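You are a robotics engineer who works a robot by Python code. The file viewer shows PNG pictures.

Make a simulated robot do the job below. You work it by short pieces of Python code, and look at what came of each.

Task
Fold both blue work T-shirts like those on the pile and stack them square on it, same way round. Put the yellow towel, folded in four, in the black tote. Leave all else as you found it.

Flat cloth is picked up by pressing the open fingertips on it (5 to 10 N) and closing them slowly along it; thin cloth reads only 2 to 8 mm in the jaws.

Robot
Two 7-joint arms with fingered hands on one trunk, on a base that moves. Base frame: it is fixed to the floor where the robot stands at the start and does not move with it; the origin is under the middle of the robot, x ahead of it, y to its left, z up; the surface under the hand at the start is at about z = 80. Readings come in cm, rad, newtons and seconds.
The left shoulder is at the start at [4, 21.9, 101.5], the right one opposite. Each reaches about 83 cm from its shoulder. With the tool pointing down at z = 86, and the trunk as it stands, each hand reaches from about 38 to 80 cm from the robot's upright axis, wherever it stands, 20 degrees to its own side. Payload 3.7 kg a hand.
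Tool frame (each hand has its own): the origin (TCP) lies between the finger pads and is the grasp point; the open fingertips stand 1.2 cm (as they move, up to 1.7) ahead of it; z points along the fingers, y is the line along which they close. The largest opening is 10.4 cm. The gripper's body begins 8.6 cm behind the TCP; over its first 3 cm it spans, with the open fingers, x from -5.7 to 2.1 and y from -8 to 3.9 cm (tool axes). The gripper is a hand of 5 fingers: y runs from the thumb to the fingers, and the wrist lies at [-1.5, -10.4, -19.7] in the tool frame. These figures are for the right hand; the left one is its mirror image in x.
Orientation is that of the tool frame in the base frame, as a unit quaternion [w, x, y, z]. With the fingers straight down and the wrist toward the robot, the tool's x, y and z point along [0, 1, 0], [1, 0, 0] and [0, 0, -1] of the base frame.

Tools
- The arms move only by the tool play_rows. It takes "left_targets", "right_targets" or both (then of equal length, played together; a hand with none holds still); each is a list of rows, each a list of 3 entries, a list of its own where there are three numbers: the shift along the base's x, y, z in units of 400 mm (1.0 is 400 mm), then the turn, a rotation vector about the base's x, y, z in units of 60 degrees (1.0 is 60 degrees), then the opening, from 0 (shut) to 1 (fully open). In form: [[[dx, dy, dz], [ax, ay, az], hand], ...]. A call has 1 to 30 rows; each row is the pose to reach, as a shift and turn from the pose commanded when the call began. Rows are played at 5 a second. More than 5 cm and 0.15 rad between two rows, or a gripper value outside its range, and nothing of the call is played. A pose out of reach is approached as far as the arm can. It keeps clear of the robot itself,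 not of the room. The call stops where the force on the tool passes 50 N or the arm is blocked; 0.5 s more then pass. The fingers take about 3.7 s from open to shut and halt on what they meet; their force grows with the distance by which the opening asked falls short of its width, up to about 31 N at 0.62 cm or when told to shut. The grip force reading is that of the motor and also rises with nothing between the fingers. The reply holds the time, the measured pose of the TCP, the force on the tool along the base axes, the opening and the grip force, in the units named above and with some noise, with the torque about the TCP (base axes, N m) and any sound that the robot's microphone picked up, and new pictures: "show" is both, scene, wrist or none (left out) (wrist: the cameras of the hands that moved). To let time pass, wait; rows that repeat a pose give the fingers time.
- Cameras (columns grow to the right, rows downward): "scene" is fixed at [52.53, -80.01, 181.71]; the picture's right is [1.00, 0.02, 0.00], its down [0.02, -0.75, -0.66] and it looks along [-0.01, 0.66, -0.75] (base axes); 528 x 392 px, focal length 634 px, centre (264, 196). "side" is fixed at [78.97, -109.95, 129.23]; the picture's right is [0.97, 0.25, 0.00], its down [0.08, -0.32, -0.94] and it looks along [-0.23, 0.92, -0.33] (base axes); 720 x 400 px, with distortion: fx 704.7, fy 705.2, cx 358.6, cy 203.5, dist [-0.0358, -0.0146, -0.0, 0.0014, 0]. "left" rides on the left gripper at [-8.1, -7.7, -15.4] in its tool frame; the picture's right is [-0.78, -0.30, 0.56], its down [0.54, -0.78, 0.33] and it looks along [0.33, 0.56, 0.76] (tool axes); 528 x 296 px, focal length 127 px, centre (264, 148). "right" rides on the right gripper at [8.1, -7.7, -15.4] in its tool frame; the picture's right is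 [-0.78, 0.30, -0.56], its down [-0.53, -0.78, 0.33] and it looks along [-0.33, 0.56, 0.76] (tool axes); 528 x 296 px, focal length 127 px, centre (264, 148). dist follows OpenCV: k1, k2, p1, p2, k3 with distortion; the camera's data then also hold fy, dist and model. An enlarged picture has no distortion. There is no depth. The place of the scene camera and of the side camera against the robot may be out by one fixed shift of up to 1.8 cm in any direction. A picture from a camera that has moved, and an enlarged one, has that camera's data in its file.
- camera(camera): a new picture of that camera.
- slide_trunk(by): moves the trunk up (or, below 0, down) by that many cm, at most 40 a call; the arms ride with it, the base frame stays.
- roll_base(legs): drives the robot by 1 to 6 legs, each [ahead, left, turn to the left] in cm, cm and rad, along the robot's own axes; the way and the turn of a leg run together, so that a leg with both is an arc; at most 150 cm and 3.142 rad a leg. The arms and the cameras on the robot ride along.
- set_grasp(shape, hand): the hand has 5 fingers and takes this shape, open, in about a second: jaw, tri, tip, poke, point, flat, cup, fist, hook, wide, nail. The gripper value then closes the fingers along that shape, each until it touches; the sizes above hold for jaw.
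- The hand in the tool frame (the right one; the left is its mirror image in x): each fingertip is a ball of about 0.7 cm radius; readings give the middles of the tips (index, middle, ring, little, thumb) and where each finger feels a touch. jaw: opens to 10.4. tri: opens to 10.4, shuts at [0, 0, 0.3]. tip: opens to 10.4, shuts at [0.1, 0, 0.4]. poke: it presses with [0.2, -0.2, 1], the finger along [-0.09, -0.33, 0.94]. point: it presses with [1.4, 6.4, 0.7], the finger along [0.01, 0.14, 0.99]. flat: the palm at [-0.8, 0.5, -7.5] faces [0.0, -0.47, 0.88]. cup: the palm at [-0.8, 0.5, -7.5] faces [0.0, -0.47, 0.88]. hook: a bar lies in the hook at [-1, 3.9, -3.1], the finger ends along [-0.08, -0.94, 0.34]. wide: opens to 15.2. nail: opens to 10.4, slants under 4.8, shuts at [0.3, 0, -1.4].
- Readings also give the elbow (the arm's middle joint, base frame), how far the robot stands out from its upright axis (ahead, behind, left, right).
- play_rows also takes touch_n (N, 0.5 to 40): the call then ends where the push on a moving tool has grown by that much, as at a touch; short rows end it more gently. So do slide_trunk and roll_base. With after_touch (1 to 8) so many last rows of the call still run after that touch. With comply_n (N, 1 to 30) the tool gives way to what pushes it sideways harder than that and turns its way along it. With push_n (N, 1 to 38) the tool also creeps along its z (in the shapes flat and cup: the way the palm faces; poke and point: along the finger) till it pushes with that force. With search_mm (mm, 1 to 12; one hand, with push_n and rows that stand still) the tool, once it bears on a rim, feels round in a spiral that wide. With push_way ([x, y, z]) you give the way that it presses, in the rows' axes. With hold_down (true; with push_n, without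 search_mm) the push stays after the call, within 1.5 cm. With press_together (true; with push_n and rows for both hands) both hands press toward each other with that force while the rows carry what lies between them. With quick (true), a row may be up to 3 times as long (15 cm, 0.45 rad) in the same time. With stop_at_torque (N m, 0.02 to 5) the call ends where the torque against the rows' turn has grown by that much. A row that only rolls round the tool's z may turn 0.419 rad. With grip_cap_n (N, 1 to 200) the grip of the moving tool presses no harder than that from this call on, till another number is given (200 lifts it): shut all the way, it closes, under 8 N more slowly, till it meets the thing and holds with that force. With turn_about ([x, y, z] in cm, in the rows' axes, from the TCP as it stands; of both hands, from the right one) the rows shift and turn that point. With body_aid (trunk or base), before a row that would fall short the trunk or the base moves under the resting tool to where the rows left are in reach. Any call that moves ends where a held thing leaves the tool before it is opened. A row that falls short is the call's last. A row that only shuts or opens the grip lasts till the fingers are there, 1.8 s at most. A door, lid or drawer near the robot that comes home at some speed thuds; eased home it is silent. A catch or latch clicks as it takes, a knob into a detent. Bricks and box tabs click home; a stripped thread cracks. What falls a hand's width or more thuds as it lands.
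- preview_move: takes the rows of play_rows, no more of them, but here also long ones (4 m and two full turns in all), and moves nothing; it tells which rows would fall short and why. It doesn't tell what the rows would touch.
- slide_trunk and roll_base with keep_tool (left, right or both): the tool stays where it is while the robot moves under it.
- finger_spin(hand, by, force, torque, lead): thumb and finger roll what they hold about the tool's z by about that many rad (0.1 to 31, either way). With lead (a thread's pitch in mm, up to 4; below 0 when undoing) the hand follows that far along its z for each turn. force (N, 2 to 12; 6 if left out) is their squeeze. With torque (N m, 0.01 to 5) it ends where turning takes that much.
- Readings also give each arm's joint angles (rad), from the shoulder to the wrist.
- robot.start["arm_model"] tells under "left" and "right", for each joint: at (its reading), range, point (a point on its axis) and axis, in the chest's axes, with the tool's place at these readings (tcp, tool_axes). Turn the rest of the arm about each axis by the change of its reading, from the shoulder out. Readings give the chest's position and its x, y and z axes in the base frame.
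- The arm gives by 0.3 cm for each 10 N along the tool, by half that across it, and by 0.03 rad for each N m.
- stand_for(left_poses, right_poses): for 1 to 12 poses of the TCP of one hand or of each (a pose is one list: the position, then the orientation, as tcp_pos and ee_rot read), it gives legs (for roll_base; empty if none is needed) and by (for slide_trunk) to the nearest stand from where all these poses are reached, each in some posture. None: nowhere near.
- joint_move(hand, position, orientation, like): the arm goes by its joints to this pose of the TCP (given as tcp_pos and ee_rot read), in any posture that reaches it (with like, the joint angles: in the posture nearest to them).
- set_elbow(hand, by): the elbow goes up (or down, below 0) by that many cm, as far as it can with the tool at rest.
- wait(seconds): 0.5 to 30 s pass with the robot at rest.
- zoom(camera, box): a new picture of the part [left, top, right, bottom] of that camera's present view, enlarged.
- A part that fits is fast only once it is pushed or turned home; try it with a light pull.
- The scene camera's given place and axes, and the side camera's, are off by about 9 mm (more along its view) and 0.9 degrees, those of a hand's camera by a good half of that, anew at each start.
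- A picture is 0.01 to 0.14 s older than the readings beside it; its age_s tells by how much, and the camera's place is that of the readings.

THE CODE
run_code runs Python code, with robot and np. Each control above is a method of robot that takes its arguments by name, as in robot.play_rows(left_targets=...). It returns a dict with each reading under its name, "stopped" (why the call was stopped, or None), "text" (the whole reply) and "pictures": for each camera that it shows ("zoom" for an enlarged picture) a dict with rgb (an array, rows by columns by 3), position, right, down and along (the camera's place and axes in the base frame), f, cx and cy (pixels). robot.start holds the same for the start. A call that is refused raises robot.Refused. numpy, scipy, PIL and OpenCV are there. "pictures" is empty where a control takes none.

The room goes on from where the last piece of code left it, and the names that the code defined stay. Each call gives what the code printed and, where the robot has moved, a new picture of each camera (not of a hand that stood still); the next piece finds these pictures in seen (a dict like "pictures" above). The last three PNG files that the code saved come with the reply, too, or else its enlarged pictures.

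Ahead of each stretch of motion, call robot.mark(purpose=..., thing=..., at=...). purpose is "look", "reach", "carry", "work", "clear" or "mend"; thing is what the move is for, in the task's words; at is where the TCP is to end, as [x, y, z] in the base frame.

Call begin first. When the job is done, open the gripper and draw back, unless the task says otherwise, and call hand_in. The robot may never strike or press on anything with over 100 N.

Request:
begin()

```text
The code runs in /workdir/runs/start0.
clock: 0.0
left_tcp_pos: [45.4, 29.27, 95.72]
left_ee_rot: [-0.002, 0.709, 0.705, -0.001]
left_contact_force: [0.0, 0.0, 0.0]
left_moment: [0.0, 0.0, 0.0]
left_finger_gap: 10.36
left_finger_force: 0.0
left_shape: jaw
left_fingertips: [[-0.64, 5.78, 0.36], [1.05, 5.89, 0.48], [2.82, 5.95, -0.08], [4.33, 5.73, -1.89], [0.03, -5.93, 0.23]]
left_joint angles: [1.236, 1.044, -0.621, 2.054, 1.203, -1.798, 0.738]
left_elbow: [20.48, 48.82, 97.5]
right_tcp_pos: [47.12, -6.78, 99.56]
right_ee_rot: [-0.003, 0.71, 0.704, -0.001]
right_contact_force: [0.0, 0.0, 0.0]
right_moment: [0.0, 0.0, 0.0]
right_finger_gap: 10.36
right_finger_force: 0.0
right_shape: jaw
right_fingertips: [[0.61, 5.85, 0.32], [-1.12, 5.88, 0.46], [-2.78, 5.93, 0.0], [-4.38, 5.76, -1.87], [0.03, -5.9, 0.14]]
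right_joint angles: [1.841, 0.506, -1.288, 1.868, -1.859, 1.754, -1.843]
right_elbow: [31.5, -35.59, 109.7]
trunk travel left (down, up): [-25.2, 21.9]
robot x, y, heading: [0.38, -0.38, 0.001]
stands out: [55.0, 42.0, 57.0, 42.0]
chest position: [0.14, 0.08, 101.49]
chest axes: [[1.0, 0.0, -0.0015], [0.0, 1.0, -0.001], [0.0015, 0.001, 1.0]]
at 0 s; pictures: scene, right, left, side
```

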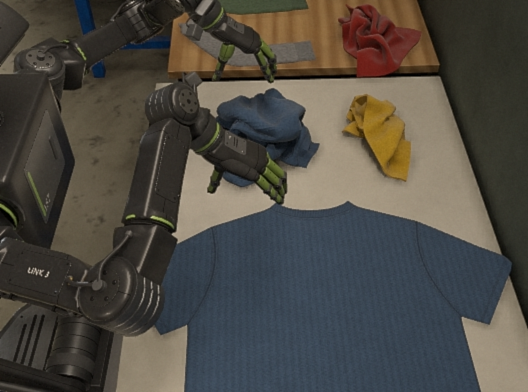

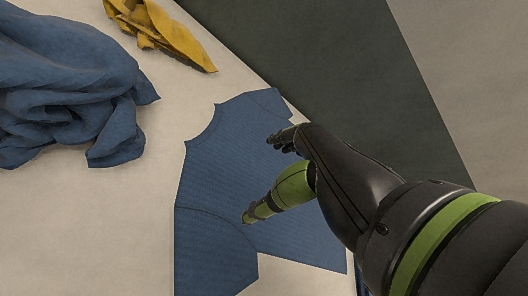

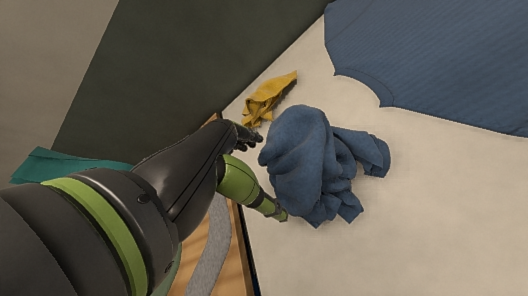

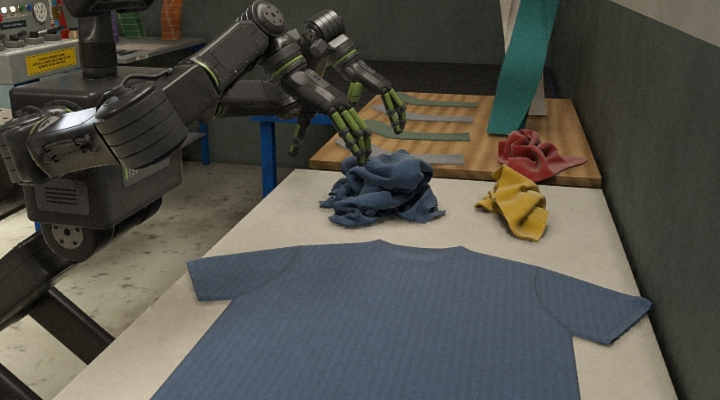

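```python
import json
print(robot.start.keys())
for k,p in robot.start['pictures'].items():
    print(k,{a:(b if a!='rgb' else b.shape) for a,b in p.items()})
print(robot.start['arm_model'])
from PIL import Image
z=robot.zoom(camera='right',box=[264,148,528,296])
z=robot.zoom(camera='right',box=[140,60,420,296])
z=robot.zoom(camera='side',box=[0,0,360,200])
```

```text
dict_keys(['stopped', 'text', 'clock', 'left_tcp_pos', 'left_ee_rot', 'left_contact_force', 'left_moment', 'left_finger_gap', 'left_finger_force', 'left_shape', 'left_fingertips', 'left_joint angles', 'left_elbow', 'right_tcp_pos', 'right_ee_rot', 'right_contact_force', 'right_moment', 'right_finger_gap', 'right_finger_force', 'right_shape', 'right_fingertips', 'right_joint angles', 'right_elbow', 'trunk travel left (down, up)', 'robot x, y, heading', 'stands out', 'chest position', 'chest axes', 'pictures', 'arm_model'])
scene {'position': array([ 52.53, -80.01, 181.71]), 'right': array([0.9998, 0.0211, 0.    ]), 'down': array([ 0.0158, -0.7511, -0.66  ]), 'along': array([-0.0139,  0.6599, -0.7513]), 'f': 633.5, 'cx': 264.0, 'cy': 196.0, 'age_s': 0.038, 'rgb': (392, 528, 3)}
right {'position': array([ 39.58,   1.37, 115.12]), 'right': array([ 0.2925, -0.7801,  0.5531]), 'down': array([-0.7834, -0.5271, -0.3293]), 'along': array([ 0.5484, -0.3369, -0.7653]), 'f': 126.8, 'cx': 264.0, 'cy': 148.0, 'age_s': 0.036, 'rgb': (296, 528, 3)}
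left {'position': array([ 37.71,  21.17, 111.14]), 'right': array([-0.303 , -0.7744, -0.5555]), 'down': array([-0.7757,  0.5389, -0.3282]), 'along': array([ 0.5536,  0.3315, -0.7641]), 'f': 126.8, 'cx': 264.0, 'cy': 148.0, 'age_s': 0.041, 'rgb': (296, 528, 3)}
side {'position': array([  78.97, -109.95,  129.23]), 'right': array([0.9691, 0.2467, 0.    ]), 'down': array([ 0.0813, -0.3193, -0.9442]), 'along': array([-0.2329,  0.915 , -0.3295]), 'f': 704.7, 'cx': 358.6, 'cy': 203.5, 'fy': 705.2, 'dist': array([-0.0358, -0.0146, -0.    ,  0.0014,  0.    ]), 'model': 'radial', 'age_s': 0.037, 'rgb': (400, 720, 3)}
{'left': {'at': [1.23499, 1.04458, -0.62064, 2.05355, 1.20183, -1.79751, 0.73845], 'range': [[-1.15192, 2.96706], [-0.40143, 2.56563], [-2.56563, 2.56563], [0.03491, 2.51327], [-2.86234, 2.86234], [-2.00713, 2.00713], [-3.00197, 3.00197]], 'point': [[3.85, 14.96, 0.08], [3.85, 21.81, 0.09], [8.37, 30.04, -1.47], [20.39, 48.66, -3.91], [26.01, 43.73, 2.08], [34.71, 30.57, 14.23], [38.02, 30.57, 9.84]], 'axis': [[0.0, -1.0, -0.001], [0.3281, -0.001, 0.9446], [-0.4745, -0.8648, 0.164], [0.4736, -0.4078, -0.7806], [-0.4369, 0.6608, -0.6103], [-0.5424, -0.7348, -0.4073], [-0.601, 0.0006, 0.7993]], 'slides': [False, False, False, False, False, False, False], 'tcp': [45.13, 29.08, -5.51], 'tool_axes': [[0.0059, 1.0, 0.0037], [1.0, -0.0059, -0.001], [-0.001, 0.0037, -1.0]]}, 'right': {'at': [1.84062, 0.5058, -1.2877, 1.8668, -1.8579, 1.75318, -1.84272], 'range': [[-1.15192, 2.96706], [-0.40143, 2.56563], [-2.56563, 2.56563], [0.03491, 2.51327], [-2.86234, 2.86234], [-2.00713, 2.00713], [-3.00197, 3.00197]], 'point': [[3.85, -15.17, 0.05], [3.85, -22.02, 0.04], [11.87, -26.63, 2.27], [31.33, -35.71, 8.25], [34.21, -27.3, 11.83], [36.42, -8.5, 17.98], [39.72, -8.5, 13.59]], 'axis':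 [[0.0, -1.0, -0.001], [0.268, 0.001, -0.9634], [0.8428, -0.4847, 0.234], [-0.3877, -0.2453, 0.8885], [0.1112, 0.9445, 0.3092], [-0.7678, 0.2792, -0.5767], [0.6004, -0.001, -0.7997]], 'slides': [False, False, False, False, False, False, False], 'tcp': [46.84, -6.98, -1.75], 'tool_axes': [[0.0095, 0.9999, 0.0059], [1.0, -0.0095, -0.0018], [-0.0018, 0.0059, -1.0]]}}
at 0 s; pictures: 002_zoom.png, 003_zoom.png, 004_zoom.png
```

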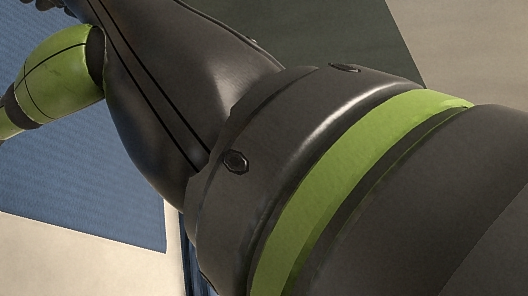

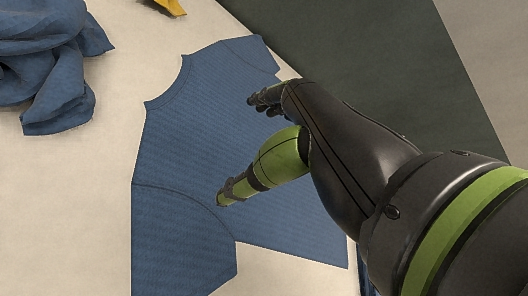

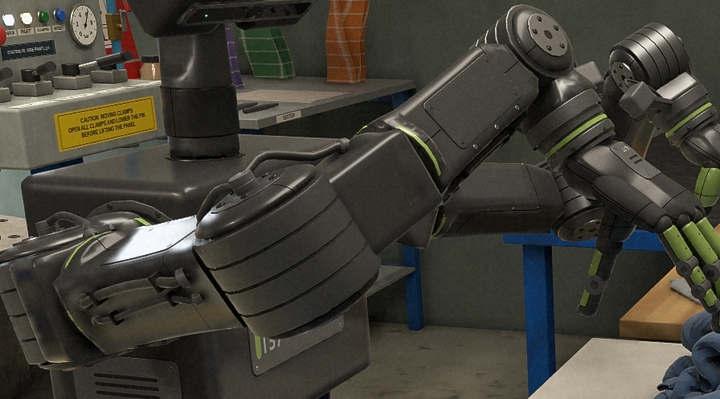

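```python
import cv2
from PIL import Image, ImageDraw
from scipy.spatial.transform import Rotation as R
def proj(p,P):
    P=np.asarray(P,float); d=P-p['position']
    x=d@p['right']; y=d@p['down']; z=d@p['along']
    z=np.where(z>1e-3,z,np.nan)
    a=x/z;b=y/z
    if p.get('dist') is not None:
        k=p['dist']; r2=a*a+b*b
        s=1+k[0]*r2+k[1]*r2*r2+k[4]*r2**3
        a2=a*s+2*k[2]*a*b+k[3]*(r2+2*a*a); b2=b*s+k[2]*(r2+2*b*b)+2*k[3]*a*b
        a=np.where(r2<1.0,a2,np.nan);b=b2
    return np.stack([p['cx']+p['f']*a,p['cy']+p.get('fy',p['f'])*b],-1)
def ray(p,u,v):
    a=(u-p['cx'])/p['f'];b=(v-p['cy'])/p.get('fy',p['f'])
    if p.get('dist') is not None:
        K=np.array([[p['f'],0,p['cx']],[0,p['fy'],p['cy']],[0,0,1]])
        a,b=cv2.undistortPoints(np.array([[[u,v]]],float),K,np.array(p['dist']))[0,0]
    d=p['along']+a*p['right']+b*p['down']
    return d/np.linalg.norm(d)
def hit(p,u,v,z=80):
    d=ray(p,u,v); t=(z-p['position'][2])/d[2]
    return p['position']+t*d
def tri(obs):
    A=np.zeros((3,3));b=np.zeros(3)
    for p,u,v in obs:
        d=ray(p,u,v);M=np.eye(3)-np.outer(d,d);A+=M;b+=M@p['position']
    X=np.linalg.solve(A,b)
    return X,[float(np.linalg.norm(np.cross(X-p['position'],ray(p,u,v)))) for p,u,v in obs]
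def ortho(p,xr=(10,120),yr=(-130,70),z=80,s=5,grid=10,name=None):
    # picture: right = +x, up = +y
    xs=np.arange(xr[0],xr[1],1/s);ys=np.arange(yr[1],yr[0],-1/s)
    X,Y=np.meshgrid(xs,ys);P=np.stack([X,Y,np.full_like(X,z)],-1)
    uv=np.nan_to_num(proj(p,P),nan=-10).astype(np.float32)-0.5
    im=cv2.remap(np.ascontiguousarray(p['rgb']),uv[...,0],uv[...,1],cv2.INTER_CUBIC)
    I=Image.fromarray(im);D=ImageDraw.Draw(I,'RGBA')
    if grid:
        for x in range(int(np.ceil(xr[0]/grid))*grid,int(xr[1]),grid):
            D.line([((x-xr[0])*s,0),((x-xr[0])*s,I.size[1])],fill=(255,255,255,50));D.text(((x-xr[0])*s+2,2),str(x),fill=(255,60,60,255))
        for y in range(int(np.ceil(yr[0]/grid))*grid,int(yr[1]),grid):
            D.line([(0,(yr[1]-y)*s),(I.size[0],(yr[1]-y)*s)],fill=(255,255,255,50));D.text((2,(yr[1]-y)*s+1),str(y),fill=(255,60,60,255))
    if name:I.save(name)
    return I
def hcat(ims,name):
    W=sum(i.size[0] for i in ims);H=max(i.size[1] for i in ims)
    O=Image.new('RGB',(W,H));x=0
    for i in ims:O.paste(i,(x,0));x+=i.size[0]
    O.save(name)
S=robot.start['pictures']
hcat([ortho(S[k],s=4) for k in ['scene','side','right','left']],'o.png')
z=robot.zoom(camera='right',box=[320,230,420,296])
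Image.fromarray(z['pictures']['zoom']['rgb']).save('z.png')
```

```text
at 0 s; pictures: o.png, z.png
```

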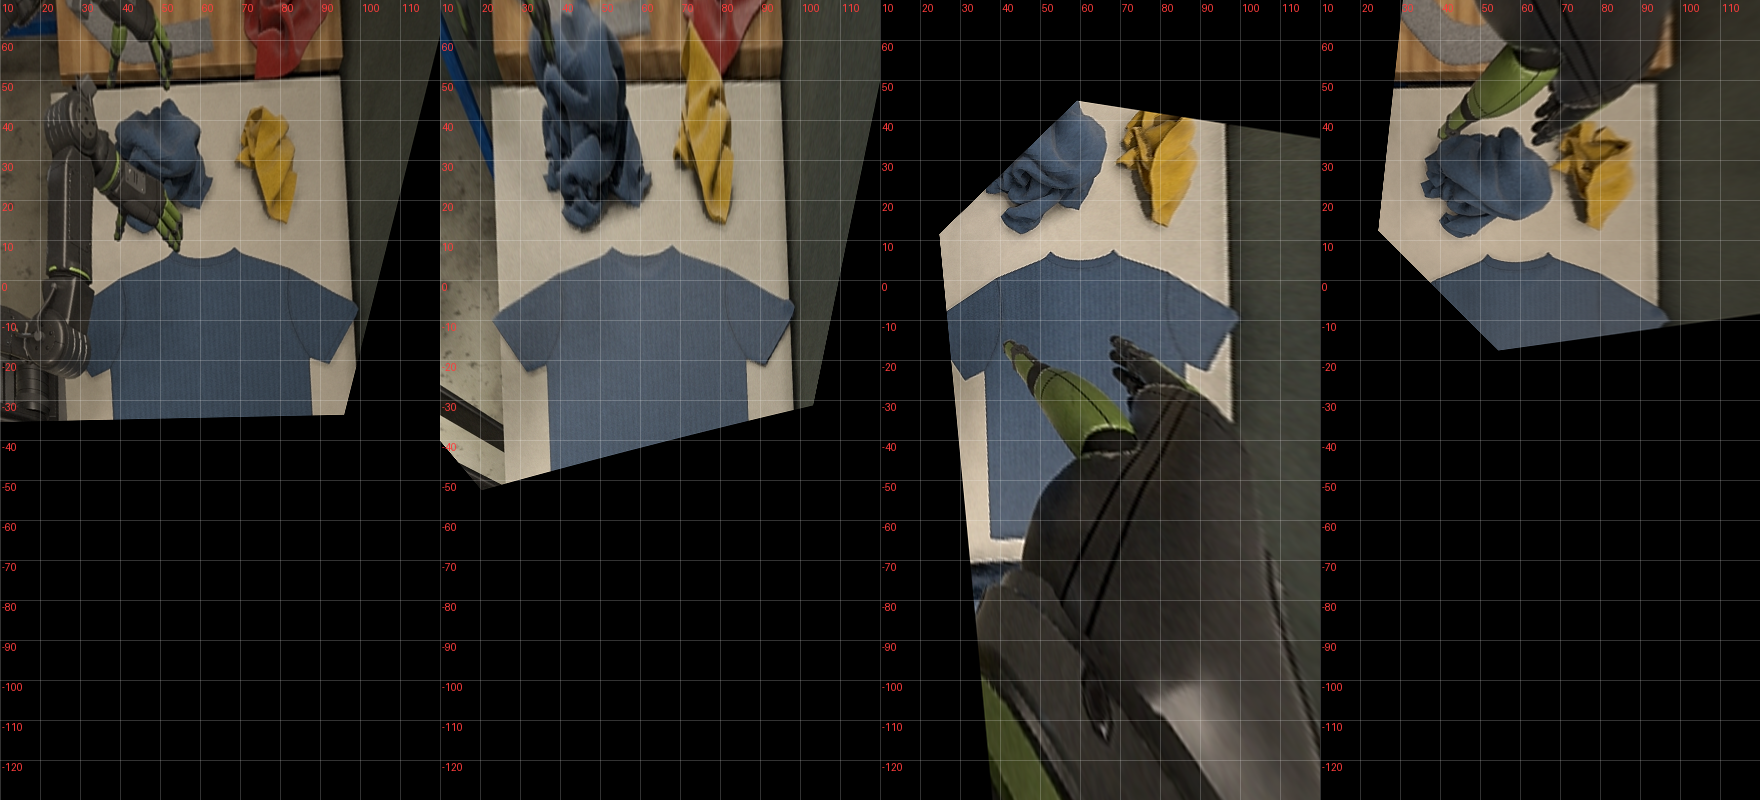

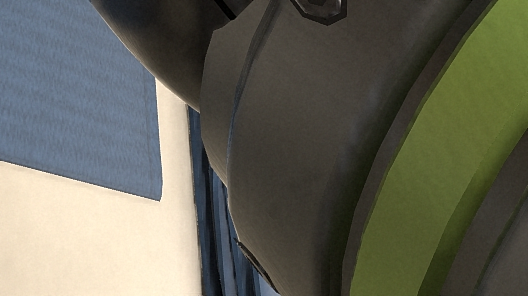

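```python
st=dict(robot.start)
def upd(r):
    for k,v in r.items():
        if k not in('pictures',): st[k]=v
    return r
def q2R(q): return R.from_quat([q[1],q[2],q[3],q[0]])
def R2q(r):
    q=r.as_quat(); return [float(q[3]),float(q[0]),float(q[1]),float(q[2])]
R0=R.from_matrix(np.array([[0,1,0],[1,0,0],[0,0,-1]],float).T)
def ori(yaw=0,pitch=0,roll=0):
    # yaw about base z (deg); pitch>0 leans the fingers toward tool +y (away from wrist); roll about heading
    return R.from_euler('z',yaw,degrees=True)*R.from_euler('x',roll,degrees=True)*R.from_euler('y',-pitch,degrees=True)*R0
def pose(h): return np.array(st[h+'_tcp_pos'],float),q2R(st[h+'_ee_rot'])
grip={'left':1.0,'right':1.0}
def status(r=None):
    if r is not None and r.get('stopped'): print('STOPPED:',r['stopped'])
    for h in('left','right'):
        p,o=pose(h); e=(o*R0.inv()).as_euler('ZXY',degrees=True)
        print(h,np.round(p,1),'yaw/roll/pitch',np.round([e[0],e[1],-e[2]],0),'F',st[h+'_contact_force'],'gap',st[h+'_finger_gap'],'gf',st[h+'_finger_force'],'elb',st[h+'_elbow'])
    print('base',st['robot x, y, heading'],'trunk',st['trunk travel left (down, up)'],'t',st['clock'])
def build(paths,step=4.0,astep=0.13,nmin=1):
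    # paths: {hand:[(pos,rot,grip),...]} equal numbers of waypoints; None keeps the value
    cur={h:(*pose(h),grip[h]) for h in paths}
    out={h:[] for h in paths}
    for i in range(len(next(iter(paths.values())))):
        nx={};n=nmin
        for h in paths:
            w=list(paths[h][i])+[None]*3
            p=cur[h][0] if w[0] is None else np.array(w[0],float)
            o=cur[h][1] if w[1] is None else w[1]
            g=cur[h][2] if w[2] is None else w[2]
            nx[h]=(p,o,g)
            n=max(n,int(np.ceil(np.linalg.norm(p-cur[h][0])/step-1e-6)),int(np.ceil((o*cur[h][1].inv()).magnitude()/astep-1e-6)))
        for h in paths:
            rv=(nx[h][1]*cur[h][1].inv()).as_rotvec()
            for k in range(1,n+1):
                t=k/n
                out[h].append((cur[h][0]*(1-t)+nx[h][0]*t,R.from_rotvec(rv*t)*cur[h][1],cur[h][2]*(1-t)+nx[h][2]*t))
        cur=nx
    return out
def torows(h,L,base=None):
    p0,o0=base if base is not None else pose(h)
    return [[((p-p0)/40).tolist(),((o*o0.inv()).as_rotvec()/(np.pi/3)).tolist(),float(np.clip(g,0,1))] for p,o,g in L]
def play(out,show='none',**kw):
    n=len(next(iter(out.values())));i=0;r=None
    nch=int(np.ceil(n/30));ch=int(np.ceil(n/nch))
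    base={h:pose(h) for h in out}
    while i<n:
        a={h+'_targets':torows(h,out[h][i:i+ch],base[h]) for h in out}
        r=upd(robot.play_rows(show=show if i+ch>=n else 'none',**a,**kw))
        for h in out:
            e=out[h][i:i+ch][-1]; grip[h]=e[2]; base[h]=(e[0],e[1])
        if r['stopped']: break
        i+=ch
    return r
def go(left=None,right=None,step=4.0,astep=0.13,nmin=1,**kw):
    paths={h:v for h,v in(('left',left),('right',right)) if v is not None}
    return play(build(paths,step,astep,nmin),**kw)
def prev(left=None,right=None):
    paths={h:v for h,v in(('left',left),('right',right)) if v is not None}
    out=build(paths,1e9,1e9)
    r=robot.preview_move(**{h+'_targets':torows(h,out[h]) for h in out})
    print(r['text']); return r
status()
prev(right=[([45,-30,108],ori(-35)),([42,-55,114],ori(-70))])
```

```text
left [45.4 29.3 95.7] yaw/roll/pitch [-0.  0. -0.] F [0.0, 0.0, 0.0] gap 10.36 gf 0.0 elb [20.48, 48.82, 97.5]
right [47.1 -6.8 99.6] yaw/roll/pitch [-0.  0. -0.] F [0.0, 0.0, 0.0] gap 10.36 gf 0.0 elb [31.5, -35.59, 109.7]
base [0.38, -0.38, 0.001] trunk [-25.2, 21.9] t 0.0
every row is in reach
right fingertips at the last pose, as now bent (base frame): [[44.5, -60.3, 113.8], [42.9, -61.0, 113.7], [41.3, -61.6, 114.1], [39.8, -61.9, 116.0], [39.9, -49.6, 113.9]]
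at 0 s; pictures: scene, side
```

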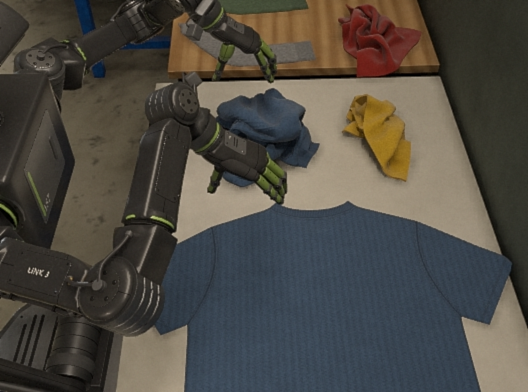

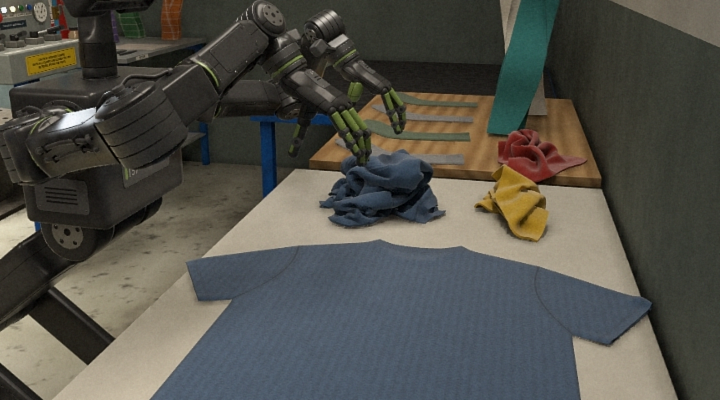

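```python
robot.mark(purpose='look',thing='the pile and the black tote',at=[42,-55,114])
r=go(right=[([45,-30,108],ori(-35)),([42,-55,114],ori(-70))],show='both')
status(r)
p=r['pictures']['right']
ortho(p,xr=(-20,120),yr=(-180,0),s=5,name='o.png')
```

```text
left [45.4 29.1 95.7] yaw/roll/pitch [-0.  0. -0.] F [0.0, 0.0, 0.0] gap 10.36 gf 0.0 elb [20.48, 48.82, 97.5]
right [ 42.  -55.1 114.1] yaw/roll/pitch [-70.   0.   0.] F [0.5, -0.3, 0.1] gap 10.36 gf 0.0 elb [13.49, -48.49, 116.31]
base [0.38, -0.38, 0.001] trunk [-25.2, 21.9] t 4.0
at 4 s; pictures: scene, right, side, o.png
```

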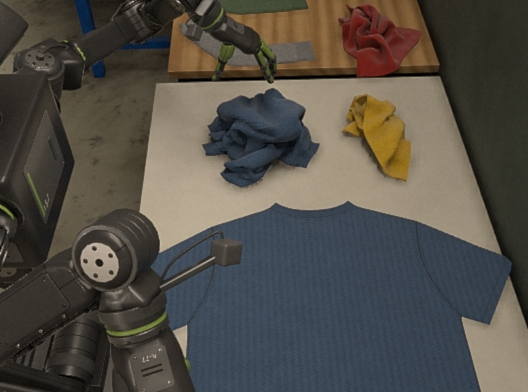

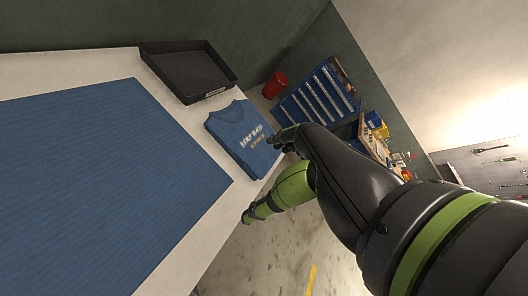

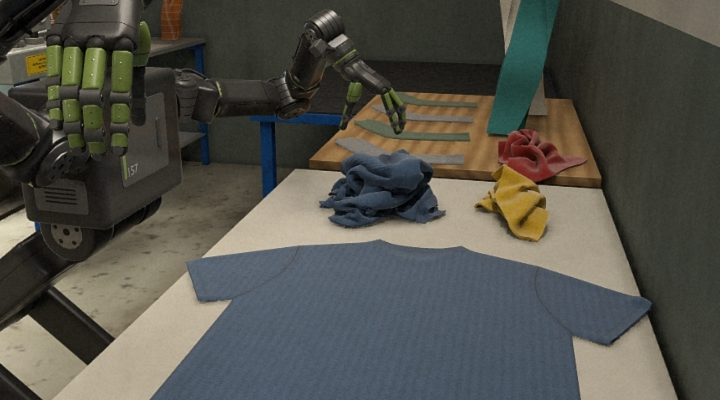

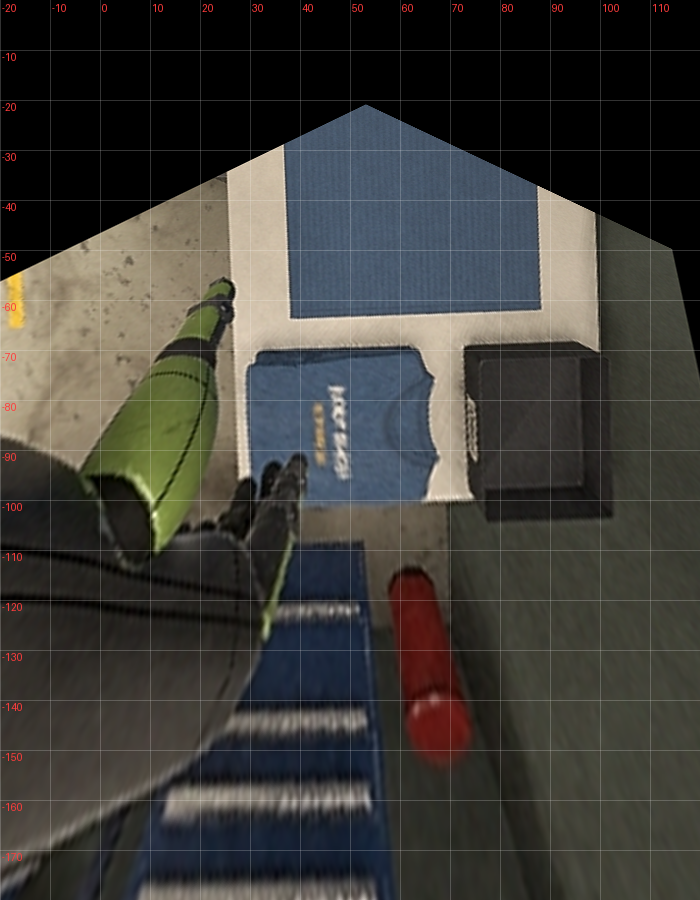

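```python
L1=seen['right']
z1=robot.zoom(camera='right',box=[185,85,305,190])['pictures']['zoom']
z2=robot.zoom(camera='right',box=[130,25,260,115])['pictures']['zoom']
print(z1['rgb'].shape,z1['f'],z1['cx'],z1['cy'])
Image.fromarray(z1['rgb']).resize((z1['rgb'].shape[1]*2,z1['rgb'].shape[0]*2),Image.LANCZOS).save('a.png')
Image.fromarray(z2['rgb']).resize((z2['rgb'].shape[1]*2,z2['rgb'].shape[0]*2),Image.LANCZOS).save('b.png')
hcat([ortho(z1,xr=(20,80),yr=(-110,-60),z=83,s=12,grid=5),ortho(z2,xr=(60,110),yr=(-110,-60),z=80,s=12,grid=5)],'o.png')
```

```text
(296, 528, 3) 357.3 317.6 177.6
at 4 s; pictures: a.png, b.png, o.png
```

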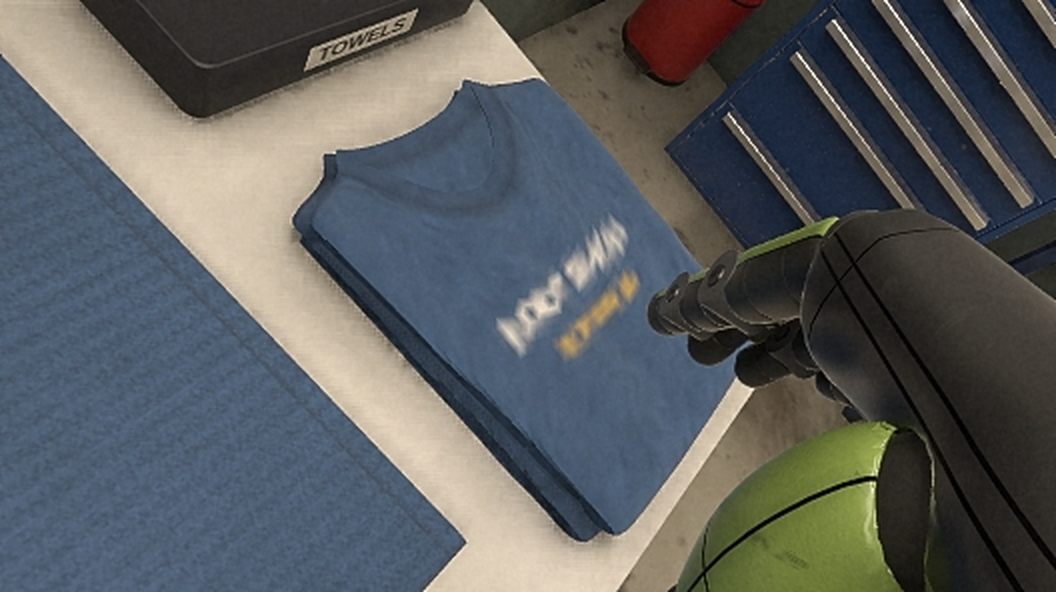

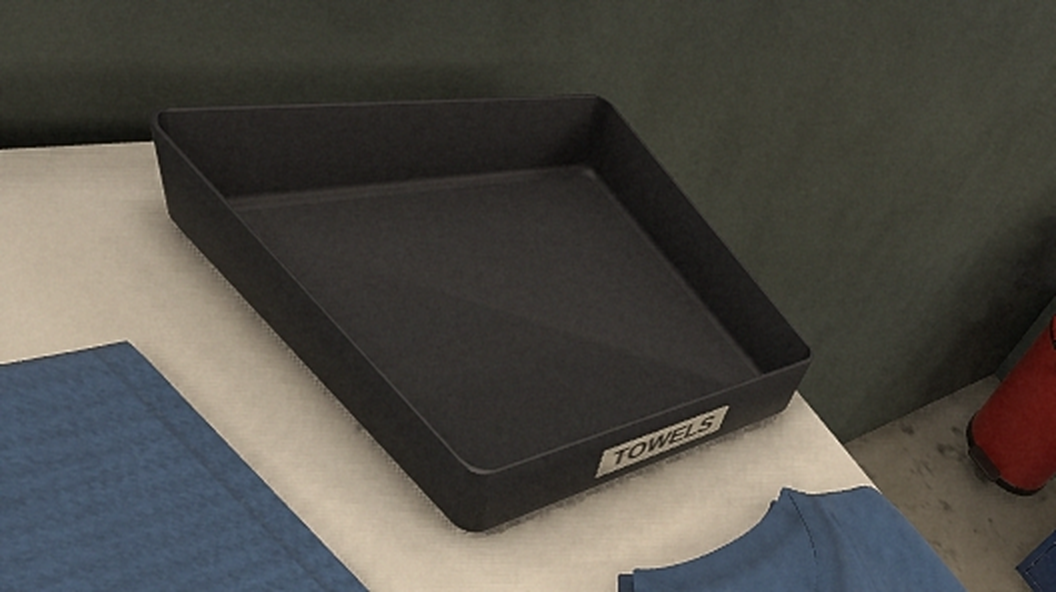

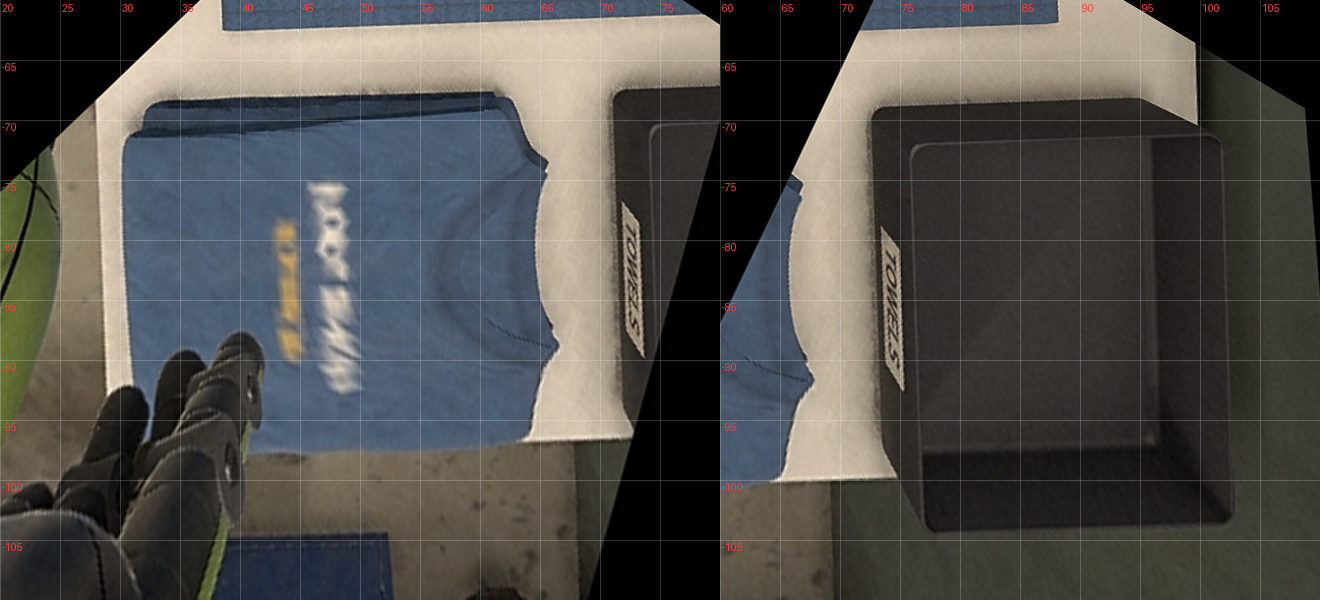

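```python
def zoom(cam,box,name=None,k=2):
    z=robot.zoom(camera=cam,box=box)['pictures']['zoom']
    if name: Image.fromarray(z['rgb']).resize((z['rgb'].shape[1]*k,z['rgb'].shape[0]*k),Image.LANCZOS).save(name)
    return z
za=zoom('scene',[190,75,420,200],'a.png')
zb=zoom('side',[0,60,300,400],'b.png')
zc=zoom('scene',[0,40,200,392],'c.png')
sc=seen['scene'];sd=seen['side']
print('far sleeve tip',tri([(sc,511,262),(sd,651,303)]))
print('neck near',tri([(sc,276,203),(sd,380,239)]))
print('neck far',tri([(sc,348,201),(sd,462,246)]))
print('table corner',tri([(sc,156,83),(sd,295,169)]))
print('table corner far',tri([(sc,440,77),(sd,602,188)]))
for z in(80,):
  for n,p,u,v in [('hem near',L1,233,181),('hem far',L1,133.5,77),('neck n',S['right'],185.5,142),('neck f',S['right'],215.5,104),('neck n L',S['left'],379.5,106.5),('neck f L',S['left'],334,74)]:
    print(n,hit(p,u,v,z))
```

```text
far sleeve tip (array([98.64560795, -7.39207063, 80.54314123]), [0.42091449698761313, 0.42091449698761896])
neck near (array([53.2462688 ,  6.88841035, 80.62020442]), [0.023700962540565012, 0.023700962540558916])
neck far (array([68.2780578 ,  7.80086278, 80.47162426]), [0.15453293468029336, 0.15453293468029103])
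table corner (array([22.78494666, 46.63639226, 80.31073426]), [0.2525147070740942, 0.25251470707410745])
table corner far (array([95.01826347, 51.07280841, 79.84679928]), [0.11489973749952065, 0.11489973749949338])
hem near [ 38.37223727 -63.33942996  80.        ]
hem far [ 88.13155414 -61.66894651  80.        ]
neck n [52.58396391  6.86856364 80.        ]
neck f [68.4207825   7.24868849 80.        ]
neck n L [51.94457324  6.43233399 80.        ]
neck f L [67.42609585  6.6308599  80.        ]
at 4 s; pictures: a.png, b.png, c.png
```

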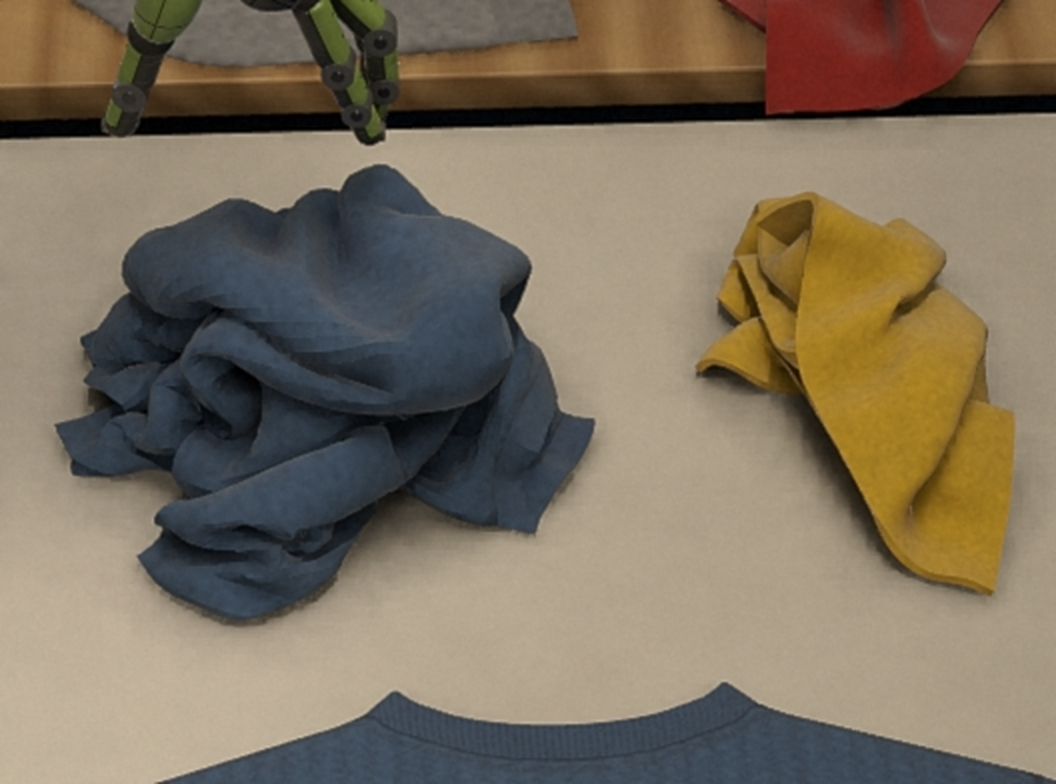

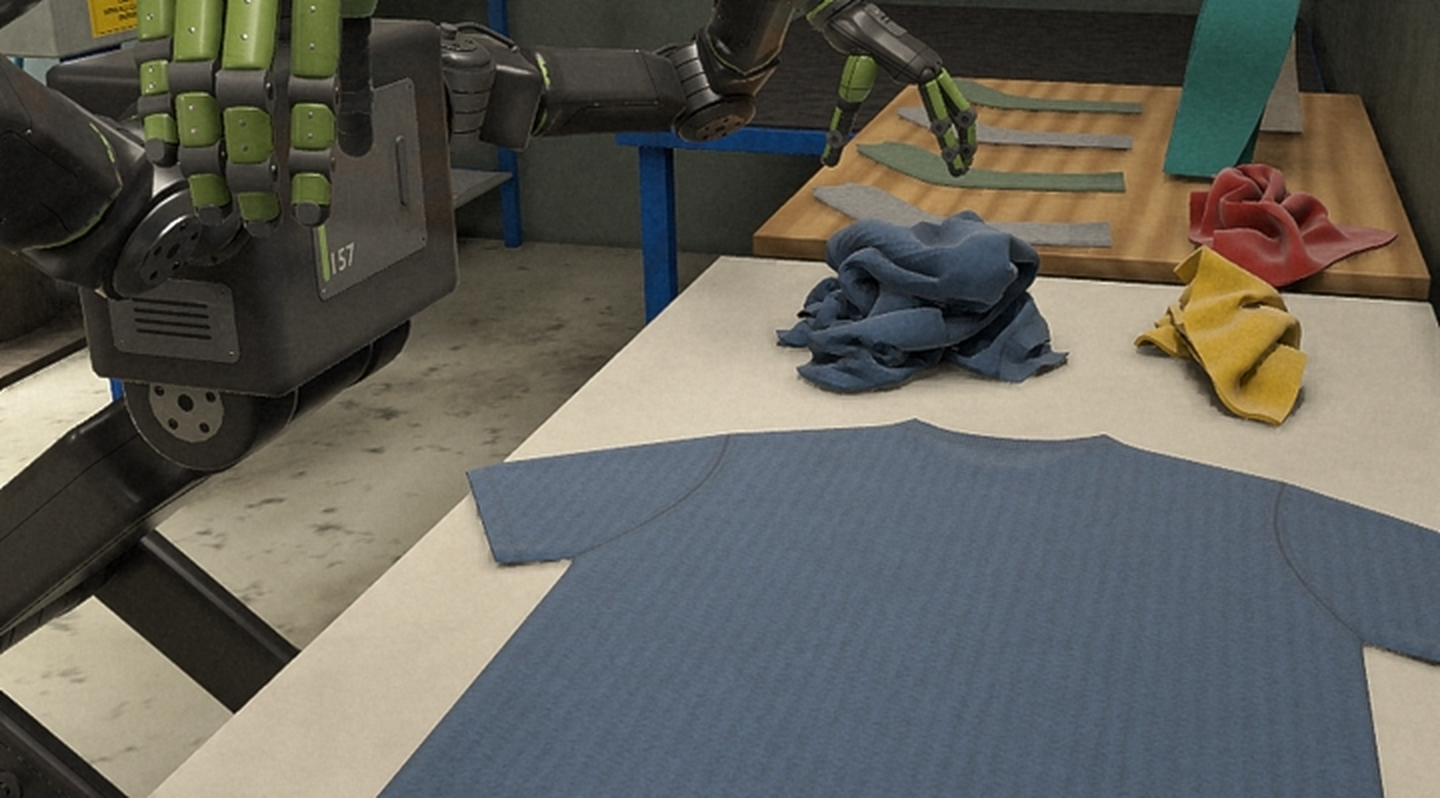

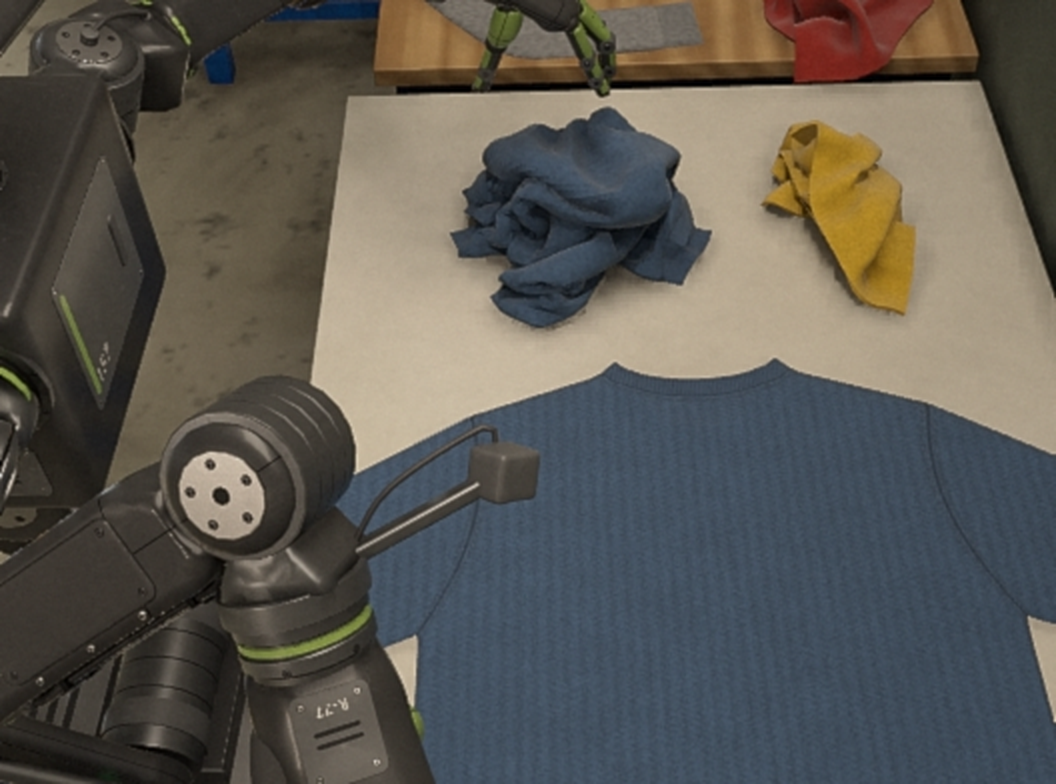

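```python
print('chest bottom left',tri([(zb,229,142.5),(zc,82.5,135)]))
print('chest bottom right',tri([(zb,141.5,199),(zc,45,260)]))
print('hip',tri([(zb,92.5,201.5),(zc,9,260)]))
for n,u,v in [('near sleeve tip',187,262),('near sleeve low',198,301),('near armpit',232,299),('near shoulder',298,246),('far shoulder',541,267),('far armpit',573,336),('far sleeve low',610,346),('far sleeve tip',651,303)]:
    print(n,hit(sd,u,v,80.5))
def P(p,o): return [float(a) for a in p]+R2q(o)
for nm,l,rr in [('far0',[P([92,-12,81],ori(0))],[P([84,-59,81],ori(0))]),
               ('far0+place',[P([92,-12,81],ori(0)),P([56,-12,84],ori(0,40))],[P([84,-59,81],ori(0)),P([66,-59,84],ori(0,40))]),
               ('near',[P([30,-14,81],ori(0))],[P([41,-60,81],ori(0))]),
               ('near+place',[P([30,-14,81],ori(0)),P([68,-14,84],ori(0,-30))],[P([41,-60,81],ori(0)),P([58,-60,84],ori(0,-30))])]:
    print(nm,robot.stand_for(left_poses=l,right_poses=rr))
```

```text
chest bottom left (array([10.83790061, 12.50240422, 86.60379454]), [0.17037054711018765, 0.17037054711019334])
chest bottom right (array([ 11.34522905, -15.6133104 ,  86.69228532]), [0.6104019308589441, 0.6104019308589346])
hip (array([  4.40151787, -15.75599648,  85.86484486]), [0.29812429886712283, 0.29812429886712694])
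near sleeve tip [ 23.68671829 -11.05719578  80.5       ]
near sleeve low [ 32.05708354 -23.77839904  80.5       ]
near armpit [ 36.75873177 -21.87286784  80.5       ]
near shoulder [39.7022518   0.32582145 80.5       ]
far shoulder [81.9882318   1.69990418 80.5       ]
far armpit [ 86.48531514 -20.6647853   80.5       ]
far sleeve low [ 91.216502   -22.22376499  80.5       ]
far sleeve tip [98.21207757 -7.71063899 80.5       ]
far0 {'stopped': None, 'text': 'legs: [[30.0, -30.0, 0.0]]\nby: 20.0', 'legs': [[30.0, -30.0, 0.0]], 'by': 20.0, 'pictures': {}}
far0+place {'stopped': None, 'text': 'legs: [[30.0, -30.0, 0.0]]\nby: 20.0', 'legs': [[30.0, -30.0, 0.0]], 'by': 20.0, 'pictures': {}}
near {'stopped': None, 'text': 'legs: []\nby: 0.0', 'legs': [], 'by': 0.0, 'pictures': {}}
near+place {'stopped': None, 'text': 'legs: [[30.0, -30.0, 0.0]]\nby: 20.0', 'legs': [[30.0, -30.0, 0.0]], 'by': 20.0, 'pictures': {}}
at 4 s; pictures: scene, side
```

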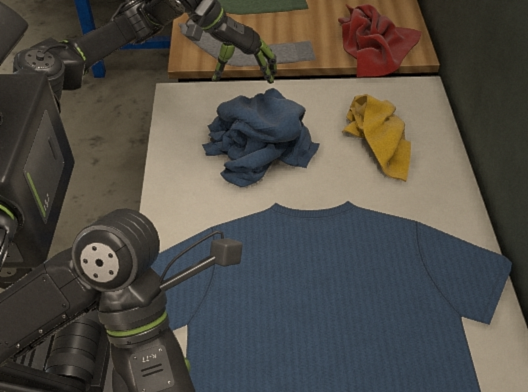

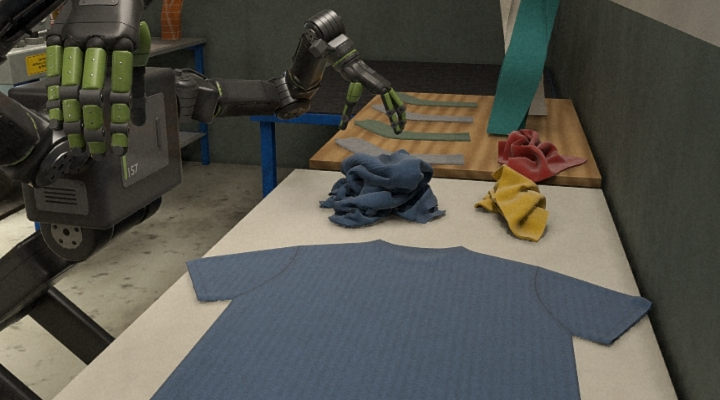

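```python
AM=robot.start['arm_model']
def fk(h,q):
    m=AM[h];Rr=np.eye(3);t=np.zeros(3);pts=[];axs=[]
    for i in range(7):
        a=np.array(m['axis'][i]);a/=np.linalg.norm(a);p=np.array(m['point'][i])
        pts.append(Rr@p+t);axs.append(Rr@a)
        Ri=R.from_rotvec(a*(q[i]-m['at'][i])).as_matrix()
        t=Rr@(p-Ri@p)+t;Rr=Rr@Ri
    return Rr@np.array(m['tcp'])+t,Rr@np.array(m['tool_axes']).T,np.array(pts),np.array(axs)
def ik(h,p,o,base,q0=None,it=80):
    # base=(x,y,heading,chest z)
    Rb=R.from_euler('z',base[2]).as_matrix();c=np.array([base[0],base[1],base[3]])
    pt=Rb.T@(np.array(p,float)-c);Rt=Rb.T@o.as_matrix()
    rg=np.array(AM[h]['range']);q=np.array(st[h+'_joint angles'] if q0 is None else q0,float)
    mid=rg.mean(1);hw=(rg[:,1]-rg[:,0])/2
    for k in range(it):
        x,Rx,pts,axs=fk(h,q)
        e=np.r_[(pt-x)/30,R.from_matrix(Rt@Rx.T).as_rotvec()]
        J=np.vstack([np.cross(axs,x-pts).T/30,axs.T])
        Ji=J.T@np.linalg.inv(J@J.T+0.002*np.eye(6))
        g=-((q-mid)/hw)**7*0.3*(k<it-15)
        dq=Ji@e+(np.eye(7)-Ji@J)@g
        dq*=min(1,0.25/np.abs(dq).max())
        q=np.clip(q+dq,rg[:,0]+0.02,rg[:,1]-0.02)
    x,Rx,pts,axs=fk(h,q)
    return q,np.linalg.norm(pt-x),R.from_matrix(Rt@Rx.T).magnitude(),Rb@pts[3]+c,np.min(np.minimum(q-rg[:,0],rg[:,1]-q))
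def chk(h,L,base):
    q=None
    for p,o in L:
        q,e,a,el,mg=ik(h,p,o,base,q)
        print(h[0],np.round(p,0),'err %.1f %.2f'%(e,a),'margin %.2f'%mg,'q',np.round(q,2),'elbow',np.round(el))
print(st['right_joint angles'],fk('right',st['right_joint angles'])[0]+st['chest position'])
th=np.radians(2.3);V=np.array([np.cos(th),np.sin(th),0]);U=np.array([-np.sin(th),np.cos(th),0]);C0=np.array([60.3,7.0,0])
def sh(a,b,z): return C0+a*V+b*U+np.array([0,0,z])
print('wall',[hit(L1,u,v,0) for u,v in[(247,92),(262,85)]], hit(z1,290,29,0),hit(z2,424,219,0),hit(z2,497,188,0))
for b in[(2,-35,0,116)]:
    print(b)
    chk('left',[(sh(-32,-19.5,81),ori(0)),(sh(-13,-19.5,99),ori(0,-15)),(sh(6,-19.5,84),ori(0,-30))],b)
    chk('right',[(sh(-22,-66.5,81),ori(0)),(sh(-13,-66.5,90),ori(0,-15)),(sh(-4,-66.5,84),ori(0,-30))],b)
for b in[(24,-35,0,116)]:
    print(b)
    chk('left',[(sh(32,-19.5,81),ori(0)),(sh(13,-19.5,99),ori(0,20)),(sh(-6,-19.5,85),ori(0,40))],b)
    chk('right',[(sh(22,-66.5,81),ori(0)),(sh(13,-66.5,90),ori(0,20)),(sh(4,-66.5,85),ori(0,40))],b)
```

```text
[2.611, 1.045, -1.995, 1.248, -1.948, 1.972, -2.08] [ 41.78873333 -55.18848704 114.22011572]
wall [array([ 103.49778345, -196.81207227,    0.        ]), array([ 104.55572878, -238.25871083,    0.        ])] [  94.65318778 -205.35159307    0.        ] [ 105.93250894 -191.55582693    0.        ] [ 106.57496733 -252.84038765    0.        ]
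(2, -35, 0, 116)
l [ 29. -14.  81.] err 5.2 0.12 margin 0.02 q [ 0.22  1.2  -1.06  2.49  0.06 -1.38  1.38] elbow [ 10.  16. 104.]
l [ 48. -13.  99.] err 0.0 0.00 margin 0.56 q [ 1.66  0.97 -1.53  1.95  1.34 -1.45  1.  ] elbow [ 25.  12. 118.]
l [ 67. -12.  84.] err 1.5 0.01 margin 0.02 q [ 1.41  0.06 -1.43  0.05  1.43 -1.28 -0.01] elbow [ 37. -13. 111.]
r [ 41. -60.  81.] err 0.0 0.00 margin 0.15 q [ 0.91  1.22 -1.45  2.27 -2.72  1.1  -1.82] elbow [ 16. -86. 108.]
r [ 50. -60.  90.] err 0.0 0.00 margin 0.65 q [ 1.51  0.99 -1.64  1.86 -1.94  1.23 -2.2 ] elbow [ 25. -83. 115.]
r [ 59. -60.  84.] err 0.0 0.00 margin 0.35 q [ 1.43  0.57 -1.66  1.04 -1.65  1.27 -2.65] elbow [ 33. -72. 112.]
(24, -35, 0, 116)
l [ 93. -11.  81.] err 0.0 0.00 margin 0.81 q [ 1.06  0.41 -0.96  0.87  0.73 -0.94  0.4 ] elbow [ 54.  -2. 103.]
l [ 74. -12.  99.] err 0.0 0.00 margin 0.26 q [ 0.95  1.06 -0.93  2.26  0.53 -1.31  1.08] elbow [ 42.  14. 107.]
l [ 55. -13.  85.] err 0.0 0.00 margin 0.03 q [-0.12  1.19 -1.13  2.48 -1.11 -1.28  1.78] elbow [ 27.  16. 103.]
r [ 85. -59.  81.] err 0.0 0.00 margin 0.62 q [ 1.39  0.72 -1.8   1.4  -2.24  0.79 -2.09] elbow [ 53. -76. 111.]
r [ 76. -59.  90.] err 0.3 0.01 margin 0.02 q [ 1.04  1.08 -1.34  2.11 -2.84  1.06 -1.82] elbow [ 42. -84. 108.]
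r [ 67. -59.  85.] err 19.1 0.94 margin 0.02 q [ 0.75  1.23 -1.6   2.49 -2.84  1.42 -1.39] elbow [ 36. -86. 107.]
at 4 s; pictures: none, as the robot has not moved
```

```python
ql=np.array(robot.start['left_joint angles'])
print(fk('left',ql)[0],fk('right',ql)[0]); print(np.round(fk('left',ql)[1],2));print(np.round(fk('right',ql)[1],2))
def worst(h,L,base,q0=ql):
    q=q0;w=9;E=0
    for p,o in L:
        q,e,a,el,mg=ik(h,p,o,base,q,it=50);w=min(w,mg);E=max(E,e+a*20)
    return round(E,1),round(w,2)
nl=[(sh(-31,-19.5,81),ori(10)),(sh(-13,-19.5,97),ori(5,-10)),(sh(0,-19.5,84),ori(0,-20)),(sh(7,-19.5,84),ori(0,0))]
nr=[(sh(-21,-66,81),ori(0)),(sh(-13,-66,87),ori(0,-10)),(sh(-8,-66,84),ori(0,-20)),(sh(-1,-66,84),ori(0,0))]
for bx in(-4,0,4):
  for by in(-36,-42):
    for cz in(113,121):
        print(bx,by,cz,worst('left',nl,(bx,by,0,cz)),worst('right',nr,(bx,by,0,cz)))
zoom('right',[150,180,330,296],'a.png')
```

```text
[45.10804085 29.0378686  -5.49280415] [ 45.09752008 -29.24857162  -5.55007757]
[[ 0.01  1.   -0.  ]
 [ 1.   -0.01  0.  ]
 [ 0.   -0.   -1.  ]]
[[-0.01  1.   -0.  ]
 [ 1.    0.01 -0.  ]
 [-0.   -0.   -1.  ]]
-4 -36 113 (np.float64(0.2), np.float64(0.02)) (np.float64(0.0), np.float64(0.42))
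-4 -36 121 (np.float64(0.0), np.float64(0.2)) (np.float64(0.0), np.float64(0.57))
-4 -42 113 (np.float64(0.0), np.float64(0.05)) (np.float64(0.0), np.float64(0.42))
-4 -42 121 (np.float64(0.0), np.float64(0.19)) (np.float64(0.0), np.float64(0.57))
0 -36 113 (np.float64(7.3), np.float64(0.02)) (np.float64(0.0), np.float64(0.28))
0 -36 121 (np.float64(0.0), np.float64(0.11)) (np.float64(0.0), np.float64(0.44))
0 -42 113 (np.float64(5.6), np.float64(0.02)) (np.float64(0.0), np.float64(0.28))
0 -42 121 (np.float64(0.0), np.float64(0.13)) (np.float64(0.0), np.float64(0.44))
4 -36 113 (np.float64(14.8), np.float64(0.02)) (np.float64(0.0), np.float64(0.15))
4 -36 121 (np.float64(0.0), np.float64(0.03)) (np.float64(0.0), np.float64(0.32))
4 -42 113 (np.float64(13.2), np.float64(0.02)) (np.float64(0.0), np.float64(0.15))
4 -42 121 (np.float64(0.0), np.float64(0.05)) (np.float64(0.0), np.float64(0.31))
at 4 s; pictures: a.png
```

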